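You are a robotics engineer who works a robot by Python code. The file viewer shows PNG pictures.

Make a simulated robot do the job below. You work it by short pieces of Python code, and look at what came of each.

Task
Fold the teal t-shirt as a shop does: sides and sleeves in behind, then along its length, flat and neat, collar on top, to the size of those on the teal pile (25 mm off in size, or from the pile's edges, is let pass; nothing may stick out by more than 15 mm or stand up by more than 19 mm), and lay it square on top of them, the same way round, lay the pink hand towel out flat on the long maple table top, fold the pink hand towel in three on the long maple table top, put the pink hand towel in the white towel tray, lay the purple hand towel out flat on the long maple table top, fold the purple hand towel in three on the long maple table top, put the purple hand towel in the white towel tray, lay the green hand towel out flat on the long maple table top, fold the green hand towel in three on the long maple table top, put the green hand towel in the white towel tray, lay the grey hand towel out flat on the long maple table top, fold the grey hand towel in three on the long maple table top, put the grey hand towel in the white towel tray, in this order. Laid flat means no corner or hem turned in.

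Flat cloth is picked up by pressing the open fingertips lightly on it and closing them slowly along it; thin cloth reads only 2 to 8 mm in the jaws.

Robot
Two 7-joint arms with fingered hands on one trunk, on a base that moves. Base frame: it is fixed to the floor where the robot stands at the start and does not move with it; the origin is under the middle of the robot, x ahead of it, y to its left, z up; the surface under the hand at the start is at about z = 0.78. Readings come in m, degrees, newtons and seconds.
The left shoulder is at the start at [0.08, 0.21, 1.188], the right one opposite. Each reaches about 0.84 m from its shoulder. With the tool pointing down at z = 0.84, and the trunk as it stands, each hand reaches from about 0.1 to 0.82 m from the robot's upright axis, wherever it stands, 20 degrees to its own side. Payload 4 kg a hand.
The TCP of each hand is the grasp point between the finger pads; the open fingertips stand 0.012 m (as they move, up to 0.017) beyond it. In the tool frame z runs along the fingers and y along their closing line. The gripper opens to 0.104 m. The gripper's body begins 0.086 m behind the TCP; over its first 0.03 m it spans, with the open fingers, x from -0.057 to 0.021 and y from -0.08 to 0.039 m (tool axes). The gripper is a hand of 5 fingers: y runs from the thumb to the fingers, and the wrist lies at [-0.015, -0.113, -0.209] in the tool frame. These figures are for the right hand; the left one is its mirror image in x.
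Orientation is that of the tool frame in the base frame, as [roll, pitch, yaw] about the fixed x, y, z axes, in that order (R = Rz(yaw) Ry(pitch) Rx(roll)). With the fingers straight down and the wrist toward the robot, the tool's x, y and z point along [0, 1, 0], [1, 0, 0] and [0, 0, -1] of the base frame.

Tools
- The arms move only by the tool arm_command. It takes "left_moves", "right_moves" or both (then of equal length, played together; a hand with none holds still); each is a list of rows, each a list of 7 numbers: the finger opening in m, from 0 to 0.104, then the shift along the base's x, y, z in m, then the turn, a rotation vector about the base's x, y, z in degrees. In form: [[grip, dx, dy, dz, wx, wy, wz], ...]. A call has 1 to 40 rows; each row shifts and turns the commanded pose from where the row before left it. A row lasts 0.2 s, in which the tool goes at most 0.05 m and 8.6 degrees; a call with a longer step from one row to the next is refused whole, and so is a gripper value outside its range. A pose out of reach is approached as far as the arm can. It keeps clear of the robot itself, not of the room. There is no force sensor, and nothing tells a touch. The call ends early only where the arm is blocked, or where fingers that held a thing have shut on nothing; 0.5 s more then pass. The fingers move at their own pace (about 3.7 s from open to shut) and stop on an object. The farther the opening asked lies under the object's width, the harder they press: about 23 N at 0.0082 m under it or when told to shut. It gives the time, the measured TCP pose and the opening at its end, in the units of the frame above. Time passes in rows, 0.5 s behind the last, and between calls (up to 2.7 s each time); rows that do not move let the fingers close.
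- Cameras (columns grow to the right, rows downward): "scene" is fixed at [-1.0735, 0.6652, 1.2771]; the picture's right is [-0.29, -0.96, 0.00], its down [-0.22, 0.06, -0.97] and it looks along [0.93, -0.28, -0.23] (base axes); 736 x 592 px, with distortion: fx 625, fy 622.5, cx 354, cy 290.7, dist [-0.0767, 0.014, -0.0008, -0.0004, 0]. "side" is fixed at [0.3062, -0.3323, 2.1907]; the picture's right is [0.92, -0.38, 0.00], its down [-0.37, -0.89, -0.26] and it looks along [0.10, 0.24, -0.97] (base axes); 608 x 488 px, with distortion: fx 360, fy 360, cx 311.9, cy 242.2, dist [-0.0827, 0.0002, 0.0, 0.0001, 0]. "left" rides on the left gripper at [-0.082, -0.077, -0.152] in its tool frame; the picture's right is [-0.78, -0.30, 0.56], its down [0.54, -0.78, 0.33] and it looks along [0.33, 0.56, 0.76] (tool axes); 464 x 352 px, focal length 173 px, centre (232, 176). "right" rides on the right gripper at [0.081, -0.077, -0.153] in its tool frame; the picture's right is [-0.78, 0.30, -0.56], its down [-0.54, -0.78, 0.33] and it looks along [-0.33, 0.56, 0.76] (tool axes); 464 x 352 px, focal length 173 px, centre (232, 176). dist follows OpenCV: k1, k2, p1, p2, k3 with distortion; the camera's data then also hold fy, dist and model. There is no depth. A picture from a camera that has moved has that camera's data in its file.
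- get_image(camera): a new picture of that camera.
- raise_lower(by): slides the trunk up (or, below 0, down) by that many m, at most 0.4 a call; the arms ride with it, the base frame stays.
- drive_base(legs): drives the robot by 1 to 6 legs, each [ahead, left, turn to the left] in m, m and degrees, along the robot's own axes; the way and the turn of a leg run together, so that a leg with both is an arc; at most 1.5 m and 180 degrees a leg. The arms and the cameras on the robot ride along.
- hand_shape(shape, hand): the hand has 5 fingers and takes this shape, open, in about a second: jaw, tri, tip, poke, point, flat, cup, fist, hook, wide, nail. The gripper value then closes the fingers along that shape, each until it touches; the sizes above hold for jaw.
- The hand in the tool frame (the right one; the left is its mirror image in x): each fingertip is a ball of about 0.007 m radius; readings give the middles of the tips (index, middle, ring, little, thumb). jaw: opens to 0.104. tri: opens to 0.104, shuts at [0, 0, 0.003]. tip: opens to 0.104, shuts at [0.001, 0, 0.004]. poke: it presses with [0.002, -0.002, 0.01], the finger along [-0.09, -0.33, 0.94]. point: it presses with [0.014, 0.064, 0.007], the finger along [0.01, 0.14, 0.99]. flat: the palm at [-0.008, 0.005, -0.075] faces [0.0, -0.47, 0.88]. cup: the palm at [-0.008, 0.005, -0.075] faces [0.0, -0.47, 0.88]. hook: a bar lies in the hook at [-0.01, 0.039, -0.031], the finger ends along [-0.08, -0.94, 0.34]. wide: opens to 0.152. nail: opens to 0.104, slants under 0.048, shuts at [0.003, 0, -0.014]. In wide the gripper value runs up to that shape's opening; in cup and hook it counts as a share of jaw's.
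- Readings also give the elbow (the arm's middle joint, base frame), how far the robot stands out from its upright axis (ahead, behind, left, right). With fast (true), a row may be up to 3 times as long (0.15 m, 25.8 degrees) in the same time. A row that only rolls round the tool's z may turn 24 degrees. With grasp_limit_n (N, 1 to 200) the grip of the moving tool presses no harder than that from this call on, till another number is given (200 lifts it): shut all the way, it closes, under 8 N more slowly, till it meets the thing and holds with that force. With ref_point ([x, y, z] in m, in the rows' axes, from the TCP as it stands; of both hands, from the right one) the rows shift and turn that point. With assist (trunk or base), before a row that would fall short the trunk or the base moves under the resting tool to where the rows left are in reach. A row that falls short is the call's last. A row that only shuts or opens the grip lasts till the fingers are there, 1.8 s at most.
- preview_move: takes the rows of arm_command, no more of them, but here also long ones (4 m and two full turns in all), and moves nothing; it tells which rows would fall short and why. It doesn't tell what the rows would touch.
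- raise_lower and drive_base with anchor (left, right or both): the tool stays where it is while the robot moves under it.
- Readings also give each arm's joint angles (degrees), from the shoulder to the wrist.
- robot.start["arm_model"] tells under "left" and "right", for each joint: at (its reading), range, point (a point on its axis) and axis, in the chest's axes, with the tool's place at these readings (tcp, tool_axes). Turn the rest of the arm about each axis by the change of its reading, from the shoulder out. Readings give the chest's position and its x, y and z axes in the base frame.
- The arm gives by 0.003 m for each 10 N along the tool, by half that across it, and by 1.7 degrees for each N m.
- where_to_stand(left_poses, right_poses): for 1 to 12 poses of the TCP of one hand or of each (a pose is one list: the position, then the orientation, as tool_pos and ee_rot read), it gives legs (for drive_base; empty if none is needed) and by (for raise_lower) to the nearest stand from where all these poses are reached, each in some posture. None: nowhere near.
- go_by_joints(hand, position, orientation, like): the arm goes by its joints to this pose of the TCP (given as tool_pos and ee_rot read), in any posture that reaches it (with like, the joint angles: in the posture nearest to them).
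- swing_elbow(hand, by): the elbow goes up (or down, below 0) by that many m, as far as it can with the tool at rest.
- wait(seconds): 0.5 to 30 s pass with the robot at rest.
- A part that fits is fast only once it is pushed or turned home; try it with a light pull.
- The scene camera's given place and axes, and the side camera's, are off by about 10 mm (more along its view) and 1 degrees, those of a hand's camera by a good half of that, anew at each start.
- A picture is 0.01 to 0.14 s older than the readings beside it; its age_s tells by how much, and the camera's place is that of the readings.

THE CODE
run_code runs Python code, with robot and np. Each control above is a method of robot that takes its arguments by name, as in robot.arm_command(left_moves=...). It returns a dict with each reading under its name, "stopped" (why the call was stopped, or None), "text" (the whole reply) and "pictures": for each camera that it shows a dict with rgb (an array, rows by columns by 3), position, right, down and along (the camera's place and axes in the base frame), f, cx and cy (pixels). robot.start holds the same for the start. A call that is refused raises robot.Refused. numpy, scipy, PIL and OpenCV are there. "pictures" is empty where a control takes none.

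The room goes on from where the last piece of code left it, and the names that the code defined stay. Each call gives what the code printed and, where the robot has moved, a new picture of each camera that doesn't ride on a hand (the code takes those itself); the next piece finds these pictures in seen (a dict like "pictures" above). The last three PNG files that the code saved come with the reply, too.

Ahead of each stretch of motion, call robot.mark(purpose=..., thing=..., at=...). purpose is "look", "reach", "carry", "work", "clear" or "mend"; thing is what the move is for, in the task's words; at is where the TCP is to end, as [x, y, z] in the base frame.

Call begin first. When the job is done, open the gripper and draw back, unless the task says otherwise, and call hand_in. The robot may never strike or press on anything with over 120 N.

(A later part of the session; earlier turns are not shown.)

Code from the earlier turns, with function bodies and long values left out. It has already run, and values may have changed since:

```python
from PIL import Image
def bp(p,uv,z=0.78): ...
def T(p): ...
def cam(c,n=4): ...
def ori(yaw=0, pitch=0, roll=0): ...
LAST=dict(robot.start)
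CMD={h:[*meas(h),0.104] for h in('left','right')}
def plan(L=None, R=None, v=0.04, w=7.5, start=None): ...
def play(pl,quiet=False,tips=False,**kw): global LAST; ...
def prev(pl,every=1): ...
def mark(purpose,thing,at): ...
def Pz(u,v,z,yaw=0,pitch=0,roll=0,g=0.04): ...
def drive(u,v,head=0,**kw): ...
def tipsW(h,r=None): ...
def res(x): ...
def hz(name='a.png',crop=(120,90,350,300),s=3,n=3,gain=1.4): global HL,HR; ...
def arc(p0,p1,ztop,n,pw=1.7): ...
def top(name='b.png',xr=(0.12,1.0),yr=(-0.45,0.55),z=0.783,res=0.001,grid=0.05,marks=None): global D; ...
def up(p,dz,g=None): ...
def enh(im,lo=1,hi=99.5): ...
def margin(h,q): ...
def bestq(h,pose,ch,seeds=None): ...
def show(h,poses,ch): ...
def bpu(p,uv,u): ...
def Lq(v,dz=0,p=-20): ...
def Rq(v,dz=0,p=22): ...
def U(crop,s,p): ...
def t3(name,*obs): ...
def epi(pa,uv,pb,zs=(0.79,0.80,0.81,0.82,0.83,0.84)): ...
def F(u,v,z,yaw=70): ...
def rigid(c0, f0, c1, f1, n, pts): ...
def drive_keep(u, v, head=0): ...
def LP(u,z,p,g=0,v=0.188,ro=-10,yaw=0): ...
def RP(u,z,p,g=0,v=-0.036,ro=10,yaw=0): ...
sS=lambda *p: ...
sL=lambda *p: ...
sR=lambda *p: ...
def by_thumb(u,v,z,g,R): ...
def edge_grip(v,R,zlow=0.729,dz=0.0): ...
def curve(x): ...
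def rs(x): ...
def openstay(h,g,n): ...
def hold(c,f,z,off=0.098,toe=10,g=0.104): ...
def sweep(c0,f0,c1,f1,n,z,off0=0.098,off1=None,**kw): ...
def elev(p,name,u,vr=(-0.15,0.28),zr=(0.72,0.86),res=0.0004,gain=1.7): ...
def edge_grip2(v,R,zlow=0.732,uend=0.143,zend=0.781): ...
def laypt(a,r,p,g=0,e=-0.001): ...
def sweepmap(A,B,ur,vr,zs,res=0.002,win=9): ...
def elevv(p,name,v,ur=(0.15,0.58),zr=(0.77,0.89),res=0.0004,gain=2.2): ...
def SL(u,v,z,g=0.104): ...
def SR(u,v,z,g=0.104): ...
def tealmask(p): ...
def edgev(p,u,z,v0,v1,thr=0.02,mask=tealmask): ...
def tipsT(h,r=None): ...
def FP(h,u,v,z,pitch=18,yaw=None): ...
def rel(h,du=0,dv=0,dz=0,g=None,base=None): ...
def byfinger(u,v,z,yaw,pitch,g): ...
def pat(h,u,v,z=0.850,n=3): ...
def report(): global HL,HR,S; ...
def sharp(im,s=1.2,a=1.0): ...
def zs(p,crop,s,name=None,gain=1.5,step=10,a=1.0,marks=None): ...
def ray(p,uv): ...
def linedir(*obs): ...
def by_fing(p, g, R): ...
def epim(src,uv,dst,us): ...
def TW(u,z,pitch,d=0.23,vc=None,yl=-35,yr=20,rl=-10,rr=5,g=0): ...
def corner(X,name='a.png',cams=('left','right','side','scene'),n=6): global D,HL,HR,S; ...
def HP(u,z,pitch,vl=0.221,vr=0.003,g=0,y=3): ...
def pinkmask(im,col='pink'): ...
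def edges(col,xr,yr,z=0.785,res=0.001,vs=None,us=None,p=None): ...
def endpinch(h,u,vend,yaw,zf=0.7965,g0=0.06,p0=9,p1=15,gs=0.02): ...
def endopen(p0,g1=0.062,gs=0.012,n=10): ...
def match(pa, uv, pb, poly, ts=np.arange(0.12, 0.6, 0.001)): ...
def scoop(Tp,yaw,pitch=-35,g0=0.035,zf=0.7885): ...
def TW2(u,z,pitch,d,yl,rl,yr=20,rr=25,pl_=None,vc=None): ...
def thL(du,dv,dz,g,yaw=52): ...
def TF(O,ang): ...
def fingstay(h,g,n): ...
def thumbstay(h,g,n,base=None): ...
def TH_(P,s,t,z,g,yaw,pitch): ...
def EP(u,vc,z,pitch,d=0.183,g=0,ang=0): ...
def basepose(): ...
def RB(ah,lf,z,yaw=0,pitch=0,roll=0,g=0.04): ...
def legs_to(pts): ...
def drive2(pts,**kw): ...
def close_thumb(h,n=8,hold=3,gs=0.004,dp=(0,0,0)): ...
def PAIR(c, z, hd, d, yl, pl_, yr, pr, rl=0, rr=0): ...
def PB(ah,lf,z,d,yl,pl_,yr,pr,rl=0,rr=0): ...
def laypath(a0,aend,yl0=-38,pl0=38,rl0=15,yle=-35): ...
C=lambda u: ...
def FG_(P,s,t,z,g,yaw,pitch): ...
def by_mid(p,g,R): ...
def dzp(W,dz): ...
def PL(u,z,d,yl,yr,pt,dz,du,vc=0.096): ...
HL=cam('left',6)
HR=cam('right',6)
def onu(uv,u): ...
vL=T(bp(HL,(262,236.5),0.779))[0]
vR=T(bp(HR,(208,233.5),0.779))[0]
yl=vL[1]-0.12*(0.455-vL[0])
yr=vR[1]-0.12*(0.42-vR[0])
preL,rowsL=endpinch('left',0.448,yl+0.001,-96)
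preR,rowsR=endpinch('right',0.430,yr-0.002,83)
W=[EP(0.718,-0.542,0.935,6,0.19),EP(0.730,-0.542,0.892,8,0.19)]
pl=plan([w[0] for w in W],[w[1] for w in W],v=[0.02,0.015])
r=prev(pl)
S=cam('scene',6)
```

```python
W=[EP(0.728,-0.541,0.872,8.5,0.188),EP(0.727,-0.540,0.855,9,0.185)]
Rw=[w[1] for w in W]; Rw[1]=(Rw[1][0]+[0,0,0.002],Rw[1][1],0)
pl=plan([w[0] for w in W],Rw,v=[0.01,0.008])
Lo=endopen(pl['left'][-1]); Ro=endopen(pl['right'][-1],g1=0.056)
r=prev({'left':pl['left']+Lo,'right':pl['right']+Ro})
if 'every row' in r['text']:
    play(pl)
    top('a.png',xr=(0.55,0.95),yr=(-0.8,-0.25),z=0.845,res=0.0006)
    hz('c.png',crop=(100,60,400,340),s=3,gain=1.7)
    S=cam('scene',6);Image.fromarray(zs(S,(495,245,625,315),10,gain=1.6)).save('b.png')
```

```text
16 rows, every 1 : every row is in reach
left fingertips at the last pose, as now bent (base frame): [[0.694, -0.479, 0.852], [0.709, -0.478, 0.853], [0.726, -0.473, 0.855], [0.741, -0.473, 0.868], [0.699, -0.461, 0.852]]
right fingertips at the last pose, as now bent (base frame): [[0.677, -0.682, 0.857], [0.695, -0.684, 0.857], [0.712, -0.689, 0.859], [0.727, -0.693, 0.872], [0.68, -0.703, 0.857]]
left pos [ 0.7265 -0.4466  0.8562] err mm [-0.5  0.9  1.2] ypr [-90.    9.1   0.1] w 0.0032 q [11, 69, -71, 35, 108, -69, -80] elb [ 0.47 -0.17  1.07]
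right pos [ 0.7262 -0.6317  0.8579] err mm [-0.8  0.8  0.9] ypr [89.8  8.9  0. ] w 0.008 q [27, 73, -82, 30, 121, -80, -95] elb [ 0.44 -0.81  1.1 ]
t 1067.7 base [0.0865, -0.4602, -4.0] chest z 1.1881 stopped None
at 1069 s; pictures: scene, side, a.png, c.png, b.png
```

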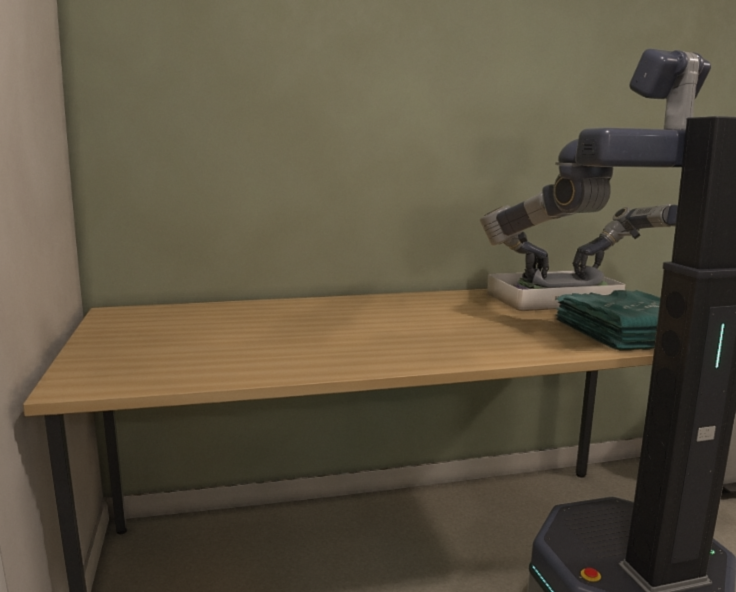

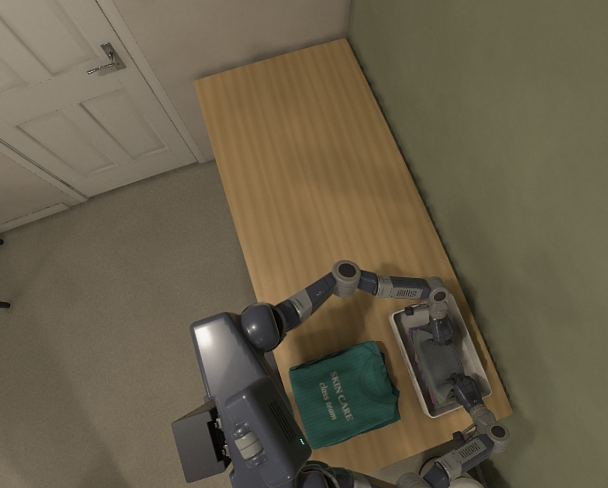

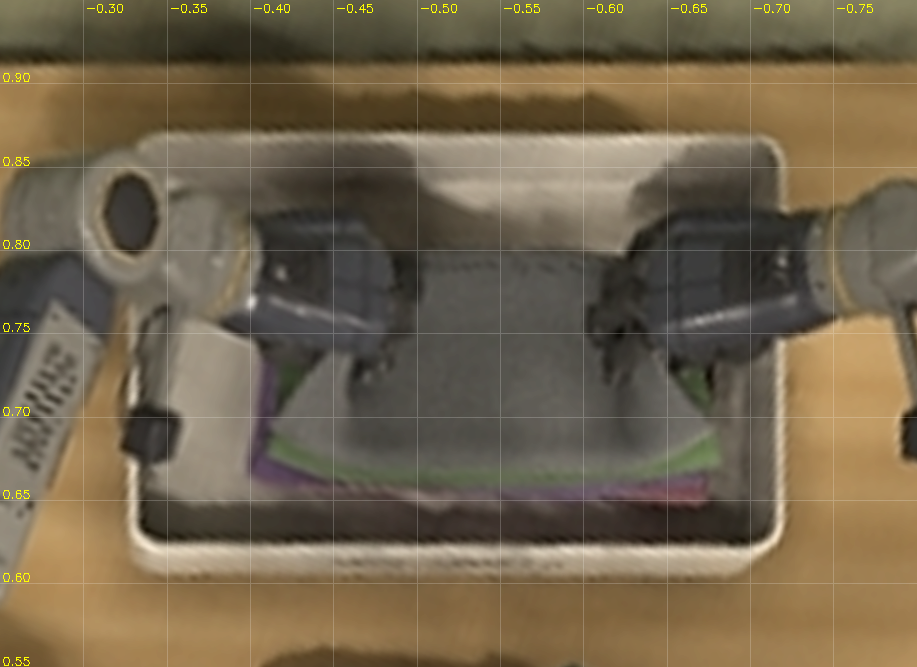

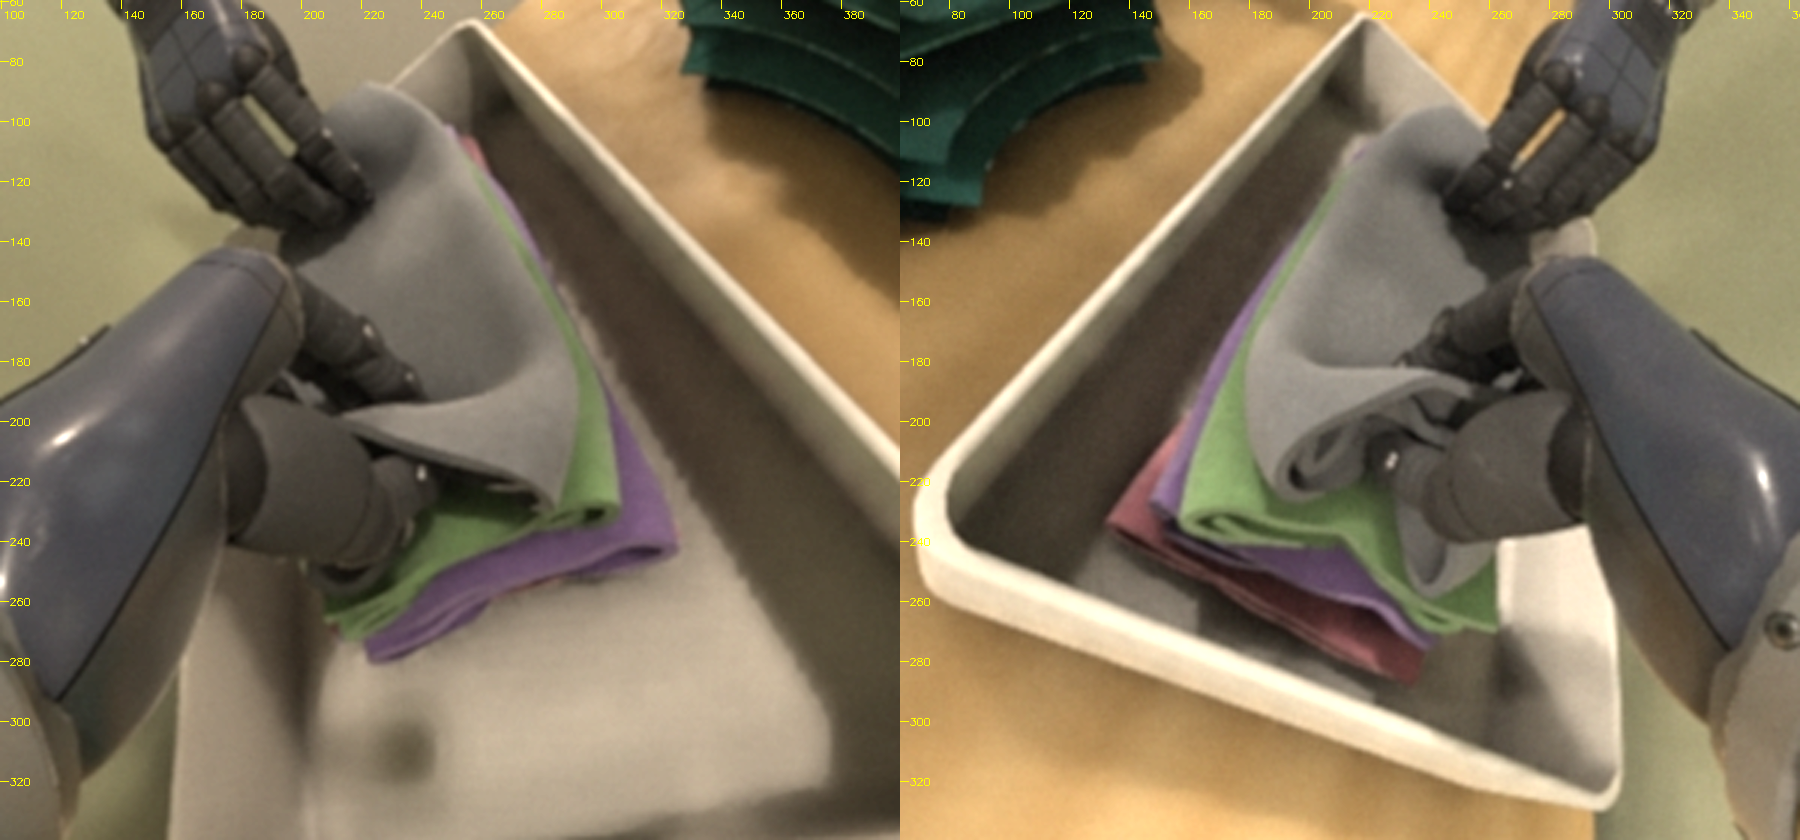

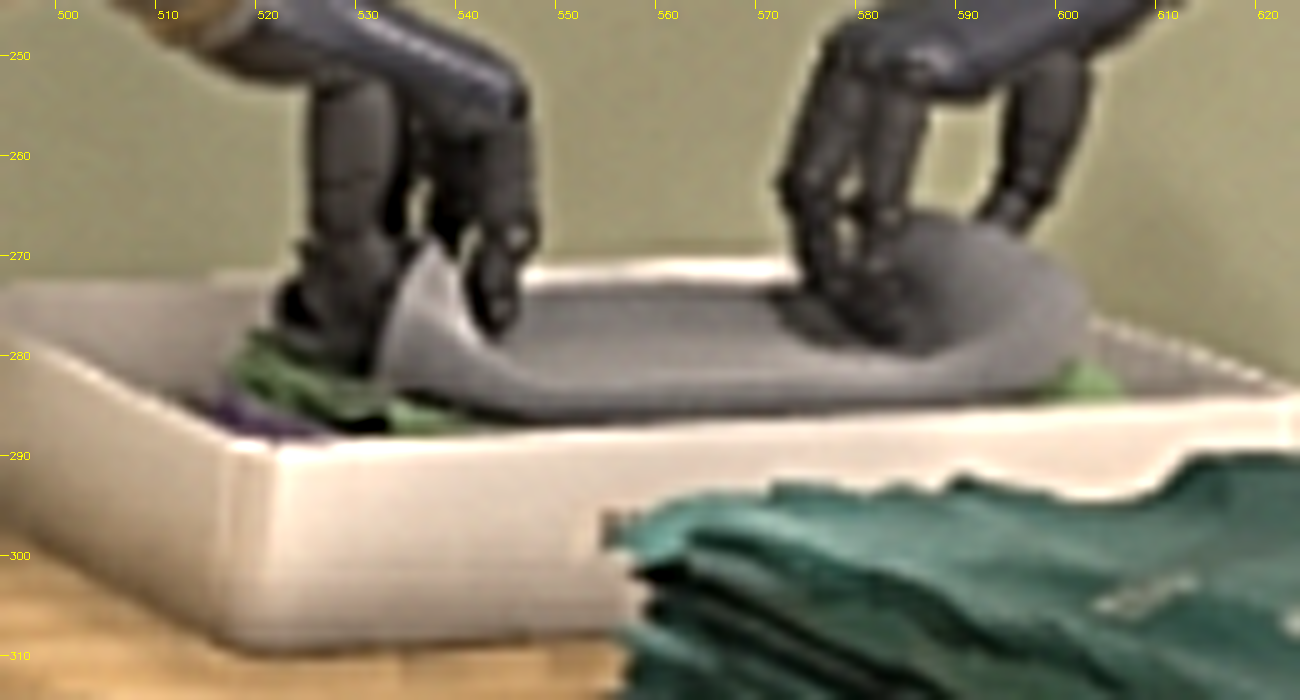

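```python
mark('clear','grey hand towel',(0.71,-0.54,0.93))
play({'left':Lo,'right':Ro},tips=True)
hz('b.png',crop=(120,90,380,330),s=3.2,gain=1.7)
```

```text
left pos [ 0.7266 -0.4226  0.8549] err mm [-0.4  0.2 -0.2] ypr [-90.    9.1   0.1] w 0.0612 q [14, 68, -70, 36, 108, -71, -81] elb [ 0.46 -0.16  1.07]
   tips [[-0.0065, 0.0379, 0.0032], [0.0114, 0.038, 0.0038], [0.0274, 0.0383, 0.0], [0.0431, 0.04, -0.0124], [-0.0007, -0.0384, 0.0031]] low z [0.8507 0.8502 0.854  0.8665 0.8388]
right pos [ 0.7266 -0.6537  0.8587] err mm [-0.4  0.5  1.1] ypr [89.7  8.9  0. ] w 0.0546 q [27, 74, -81, 27, 121, -82, -98] elb [ 0.44 -0.82  1.1 ]
   tips [[0.006, 0.0338, 0.0039], [-0.0112, 0.0348, 0.0033], [-0.0281, 0.0353, 0.0002], [-0.0424, 0.0367, -0.0118], [0.0003, -0.0361, 0.0041]] low z [0.8531 0.8538 0.857  0.869  0.8421]
t 1071.6 base [0.0865, -0.4602, -4.0] chest z 1.1881 stopped None
at 1072 s; pictures: scene, side, b.png
```

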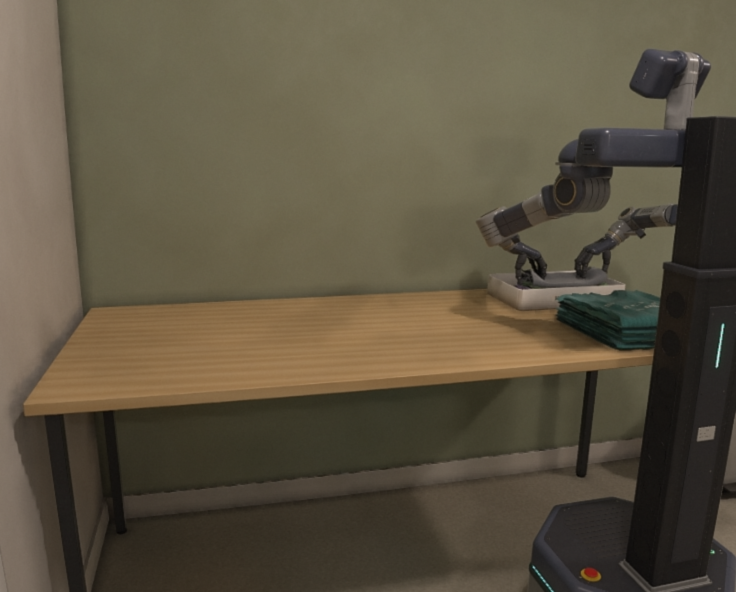

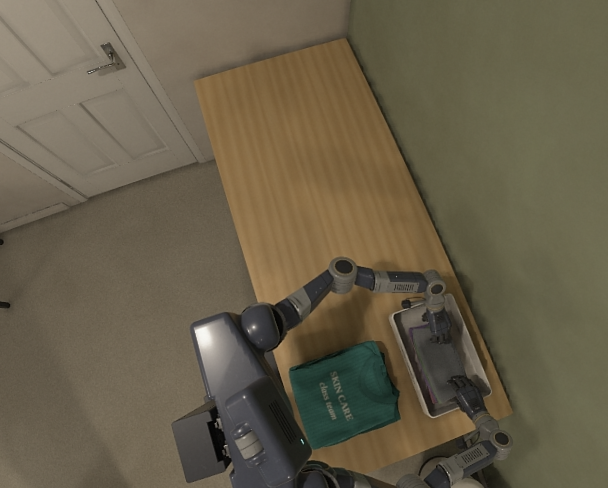

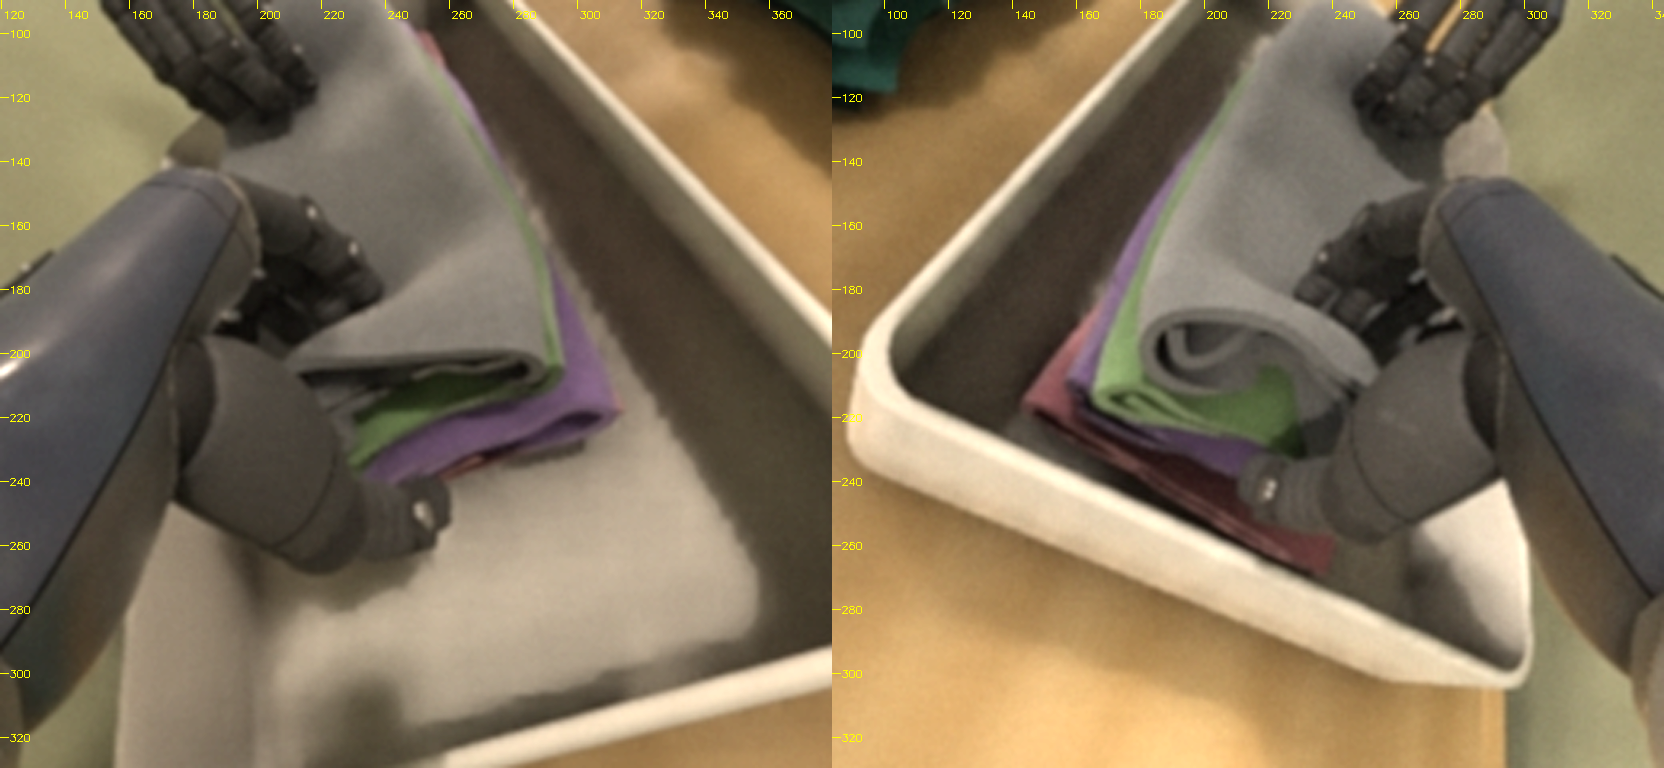

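```python
L=[rel('left',-0.003,0.0,0.025),rel('left',-0.012,0.0,0.06)]
R=[rel('right',-0.003,0.001,0.025),rel('right',-0.012,0.0,0.06)]
play(plan(L,R,v=[0.012,0.02]))
top('a.png',xr=(0.55,0.95),yr=(-0.8,-0.25),z=0.85,res=0.0006)
hz('c.png',crop=(140,90,360,300),s=4,gain=1.8)
S=cam('scene',6);Image.fromarray(zs(S,(495,245,625,315),10,gain=1.6)).save('b.png')
```

```text
left pos [ 0.7144 -0.422   0.915 ] err mm [-0.6  0.8 -0.1] ypr [-89.9   9.    0.1] w 0.0612 q [19, 73, -71, 47, 108, -73, -72] elb [ 0.46 -0.13  1.09]
right pos [ 0.7139 -0.6539  0.9187] err mm [-1.1  0.3  1.1] ypr [89.7  8.8 -0.1] w 0.0549 q [34, 78, -82, 40, 122, -83, -89] elb [ 0.43 -0.85  1.12]
t 1073.1 base [0.0865, -0.4602, -4.0] chest z 1.1873 stopped None
at 1073 s; pictures: scene, side, a.png, c.png, b.png
```

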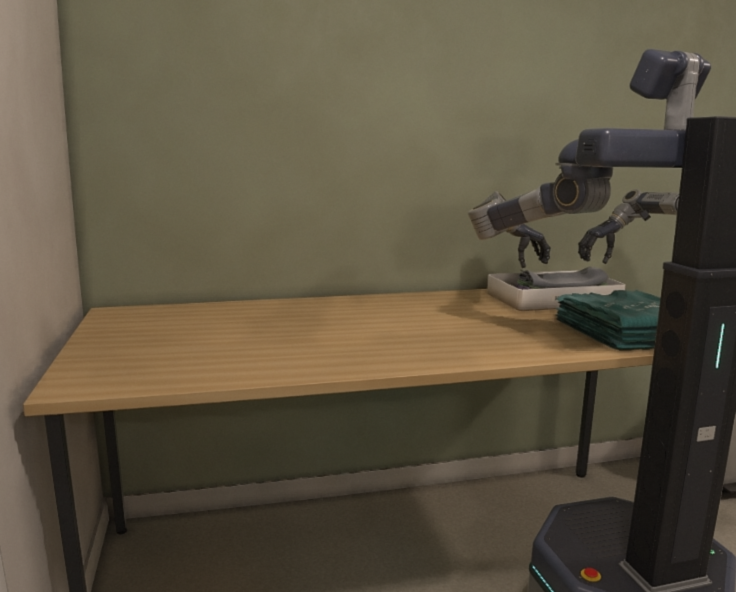

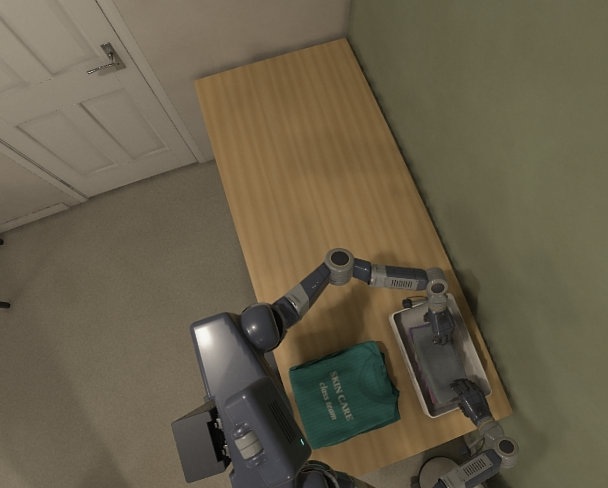

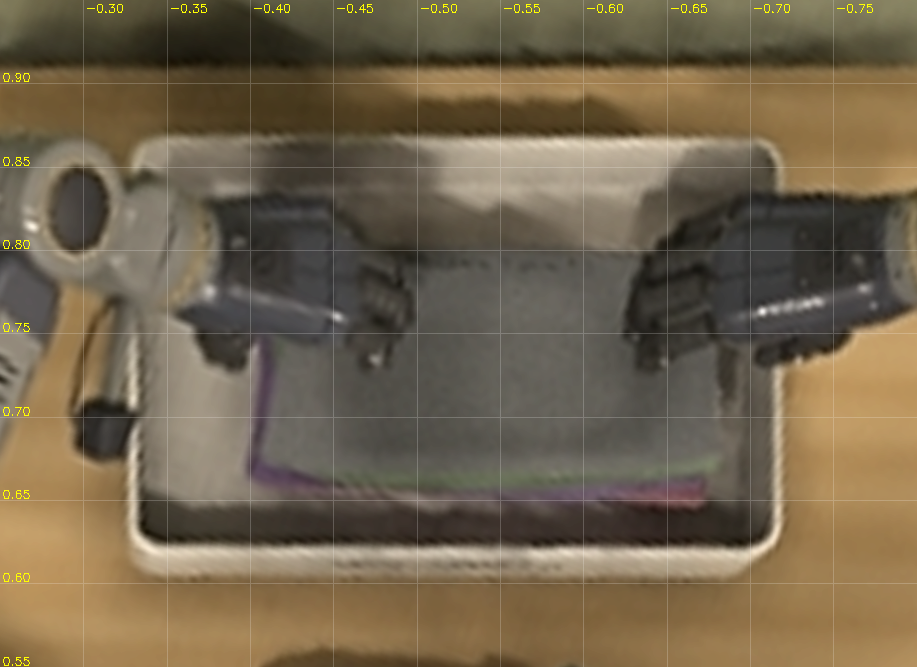

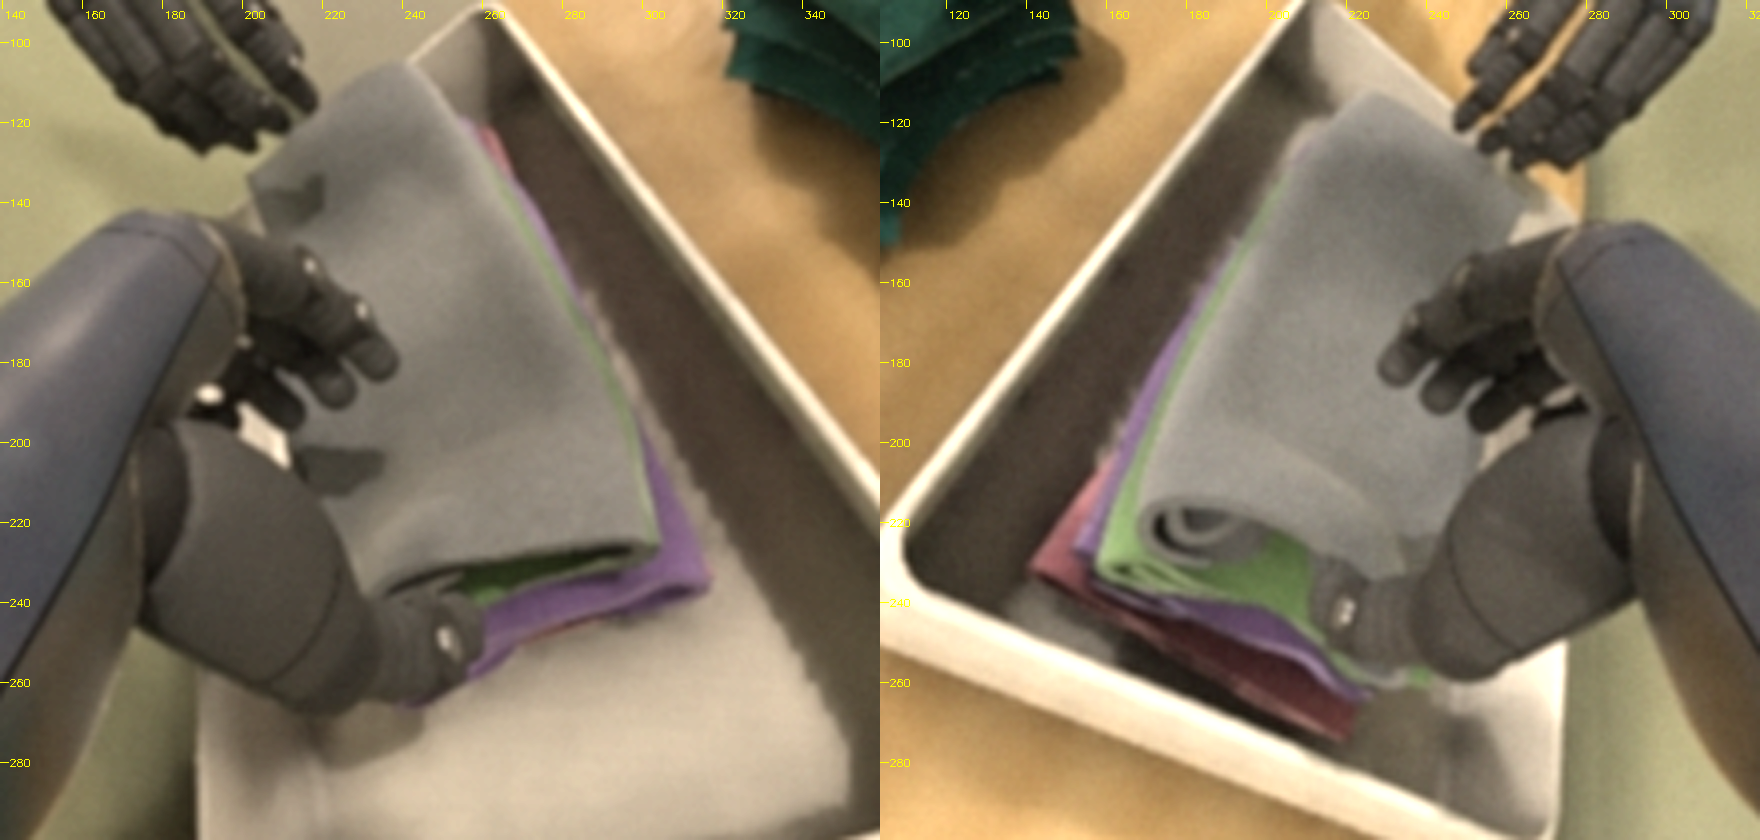

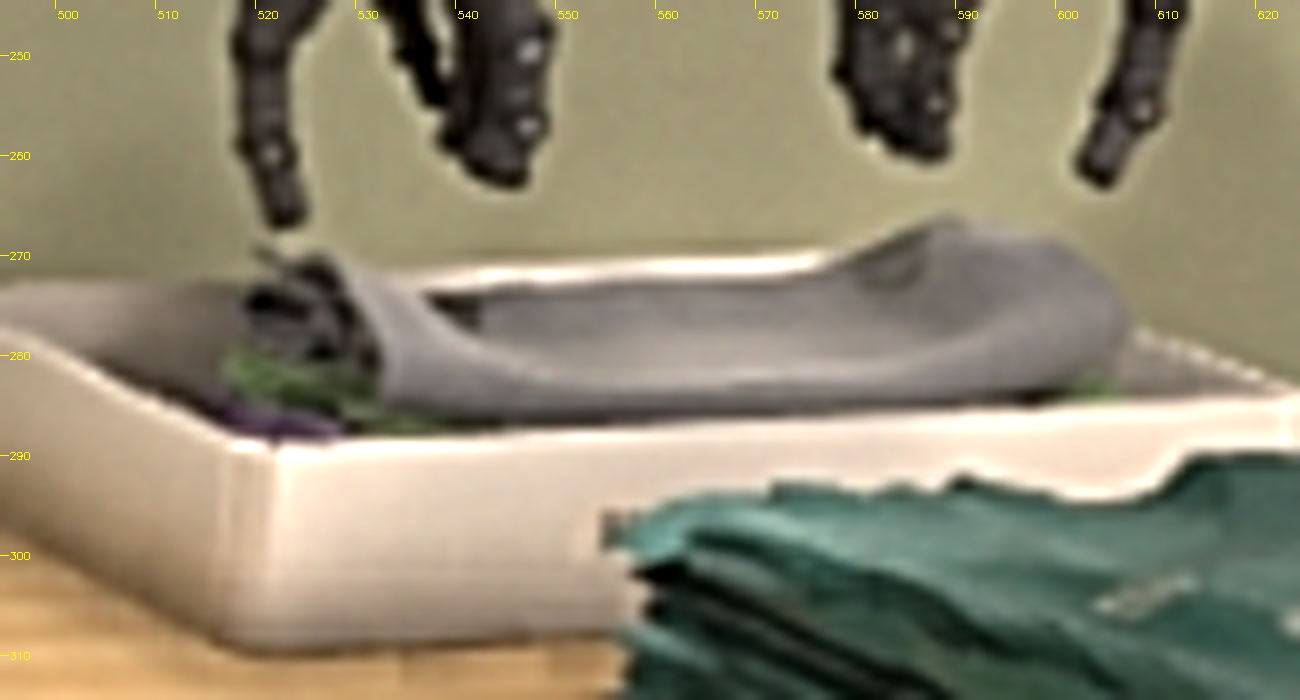

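```python
t3('L top',(HL,(255,229)),(S,(526.5,270.5)))
t3('R top',(HR,(184,213.5)),(HL,(236,105.5)))
mark('mend','grey hand towel',(0.70,-0.54,0.856))
RL=ori(-90,-3,0); RR=ori(90,-3,0)
L=[by_fing((0.720,-0.445,0.908),0.016,RL),by_fing((0.718,-0.445,0.885),0.016,RL),by_fing((0.712,-0.441,0.866),0.016,RL),by_fing((0.705,-0.438,0.8515),0.016,RL)]
R=[by_fing((0.712,-0.633,0.908),0.016,RR),by_fing((0.710,-0.633,0.886),0.016,RR),by_fing((0.704,-0.637,0.867),0.016,RR),by_fing((0.697,-0.640,0.8525),0.016,RR)]
pl=plan(L,R,v=[0.005,0.01,0.007,0.006])
r=prev(pl)
if 'every row' in r['text']:
    play(pl,tips=True)
    hz('c.png',crop=(140,90,360,300),s=4,gain=1.8)
    S=cam('scene',6);Image.fromarray(zs(S,(495,245,625,315),10,gain=1.6)).save('b.png')
```

```text
L top [ 0.718 -0.402  0.883] [[0.0, 5.2], [1.7, -0.3]]
R top [ 0.679 -0.666  0.878] [[-0.6, -0.2], [-0.3, 0.2]]
11 rows, every 1 : every row is in reach
left fingertips at the last pose, as now bent (base frame): [[0.668, -0.503, 0.85], [0.685, -0.504, 0.85], [0.702, -0.506, 0.854], [0.717, -0.509, 0.866], [0.679, -0.427, 0.855]]
right fingertips at the last pose, as now bent (base frame): [[0.649, -0.662, 0.853], [0.666, -0.663, 0.853], [0.683, -0.663, 0.857], [0.699, -0.662, 0.869], [0.651, -0.733, 0.857]]
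left pos [ 0.705  -0.4223  0.8569] err mm [-0.   0.9  0.6] ypr [-89.9  -2.7  -0. ] w 0.0157 q [15, 72, -79, 46, 101, -69, -67] elb [ 0.47 -0.15  1.09]
   tips [[-0.0062, 0.0145, 0.0041], [0.0102, 0.0151, 0.0039], [0.0263, 0.0145, 0.0004], [0.0435, 0.0178, -0.0122], [0.0002, -0.0164, 0.0033]] low z [0.8451 0.8453 0.8488 0.8612 0.8474]
right pos [ 0.6963 -0.6547  0.8591] err mm [-0.7  0.   1.8] ypr [90.1 -3.1 -0.2] w 0.0178 q [35, 77, -91, 48, 115, -74, -84] elb [ 0.42 -0.85  1.12]
   tips [[0.0056, 0.0148, 0.0039], [-0.0108, 0.0147, 0.0046], [-0.0275, 0.016, -0.0002], [-0.043, 0.0179, -0.0117], [0.0009, -0.016, 0.0019]] low z [0.8474 0.8467 0.8515 0.863  0.8511]
t 1075.7 base [0.0865, -0.4602, -4.0] chest z 1.1882 stopped None
at 1076 s; pictures: scene, side, c.png, b.png
```

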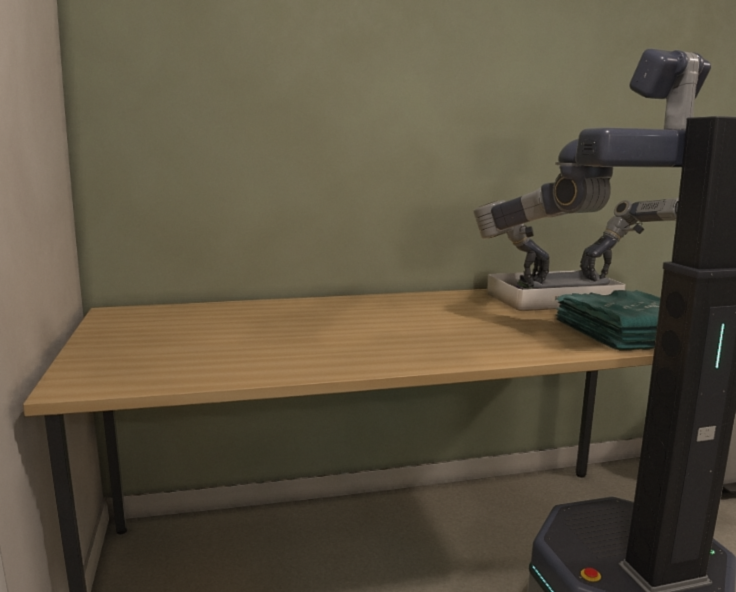

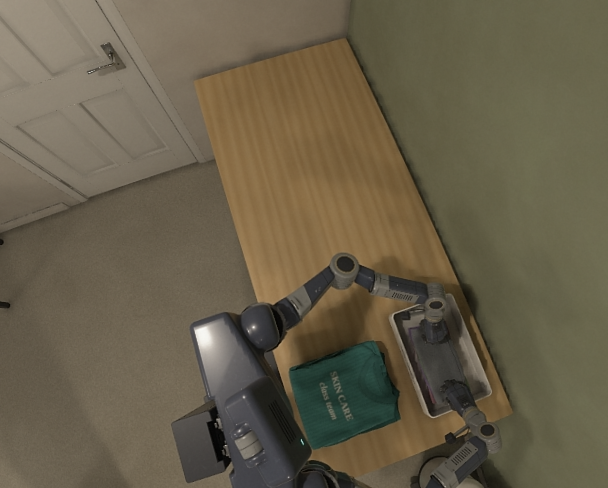

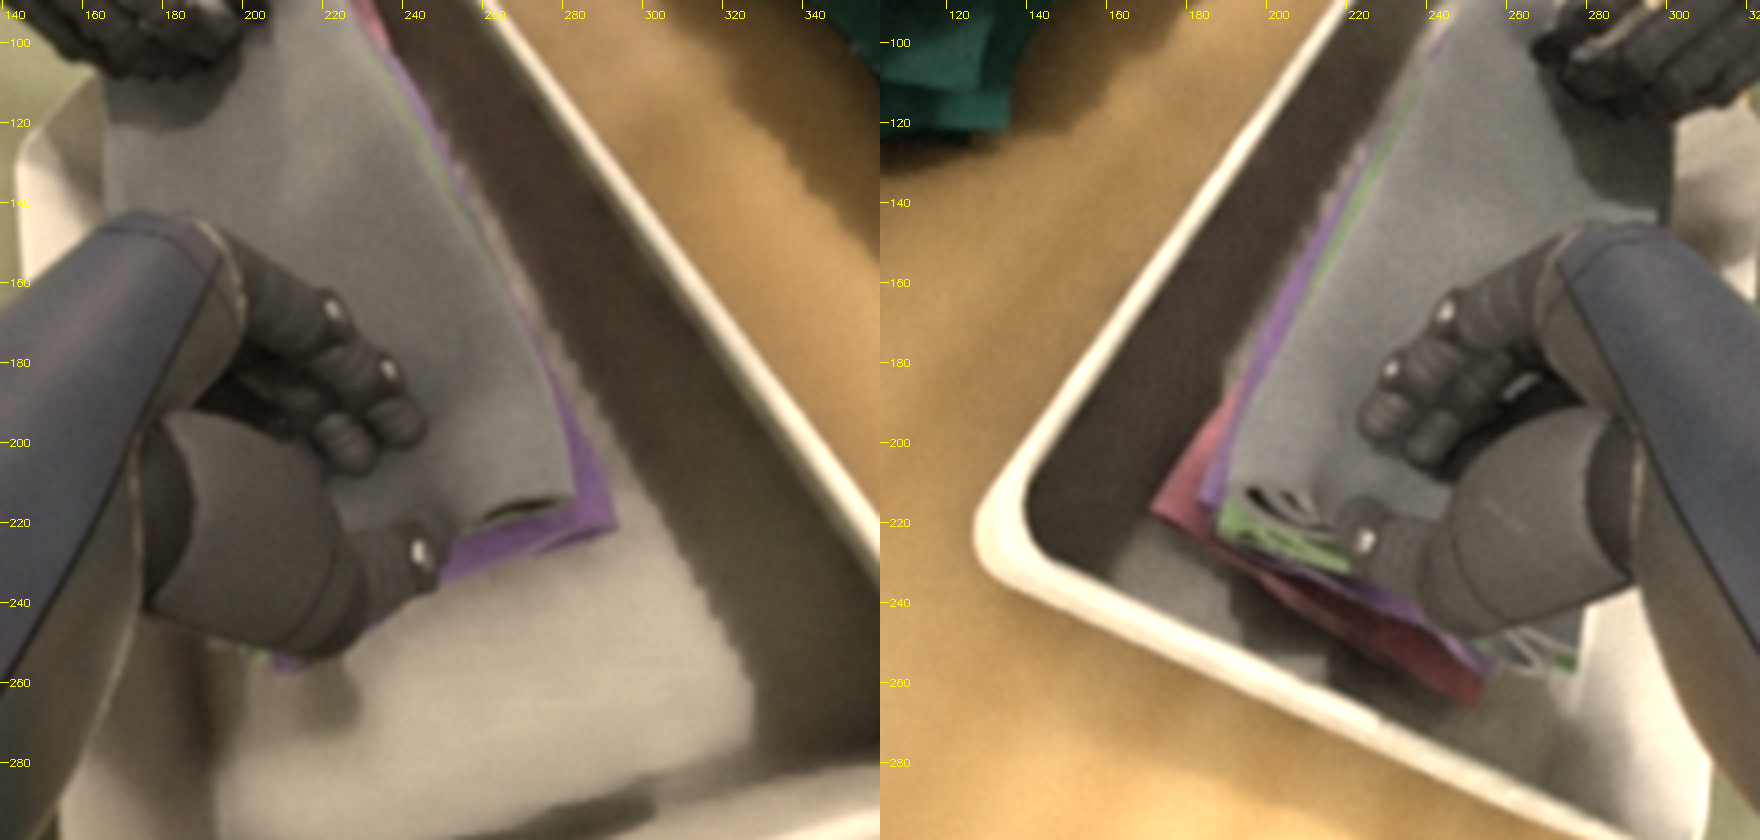

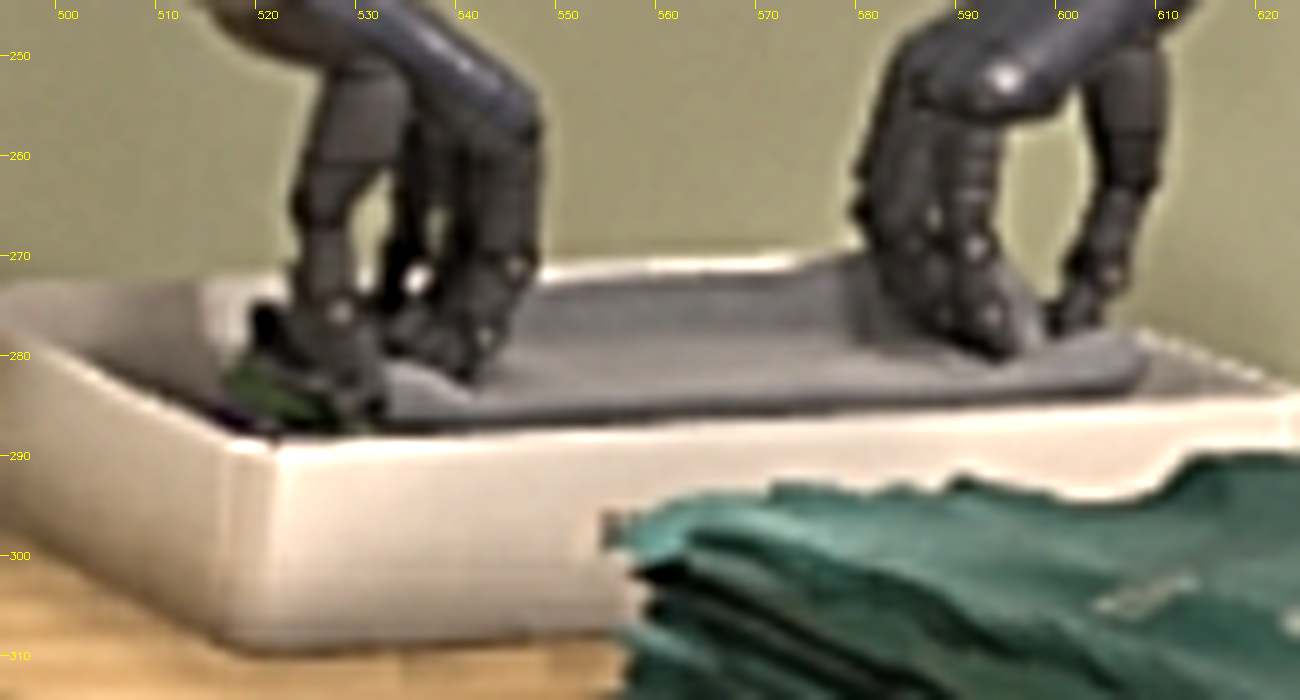

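```python
mark('clear','grey hand towel',(0.66,-0.54,1.0))
L=[rel('left',0,0,0.03),Pz(0.69,-0.41,0.94,-85,3,0,0.04)]
R=[rel('right',0,0,0.03),Pz(0.69,-0.66,0.94,85,3,0,0.04)]
pl=plan(L,R,v=[0.012,0.02])
r=prev(pl)
if 'every row' in r['text']:
    play(pl)
    hz('c.png',crop=(140,90,360,300),s=4,gain=1.8)
    S=cam('scene',6);Image.fromarray(zs(S,(495,245,625,315),10,gain=1.6)).save('b.png')
```

```text
6 rows, every 1 : every row is in reach
left fingertips at the last pose, as now bent (base frame): [[0.657, -0.467, 0.937], [0.675, -0.467, 0.937], [0.69, -0.467, 0.941], [0.706, -0.468, 0.953], [0.662, -0.436, 0.936]]
right fingertips at the last pose, as now bent (base frame): [[0.642, -0.686, 0.938], [0.659, -0.688, 0.938], [0.676, -0.69, 0.942], [0.691, -0.691, 0.954], [0.644, -0.717, 0.938]]
left pos [ 0.6896 -0.4089  0.9401] err mm [-0.4  1.1  0.1] ypr [-85.    3.1   0.1] w 0.0388 q [26, 76, -76, 62, 103, -71, -56] elb [ 0.45 -0.1   1.11]
right pos [ 0.6888 -0.6593  0.9419] err mm [-1.2  0.7  1.9] ypr [84.9  3.  -0.1] w 0.0367 q [42, 82, -86, 57, 119, -77, -75] elb [ 0.4  -0.88  1.15]
t 1077.9 base [0.0865, -0.4602, -4.0] chest z 1.1886 stopped None
at 1078 s; pictures: scene, side, c.png, b.png
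```

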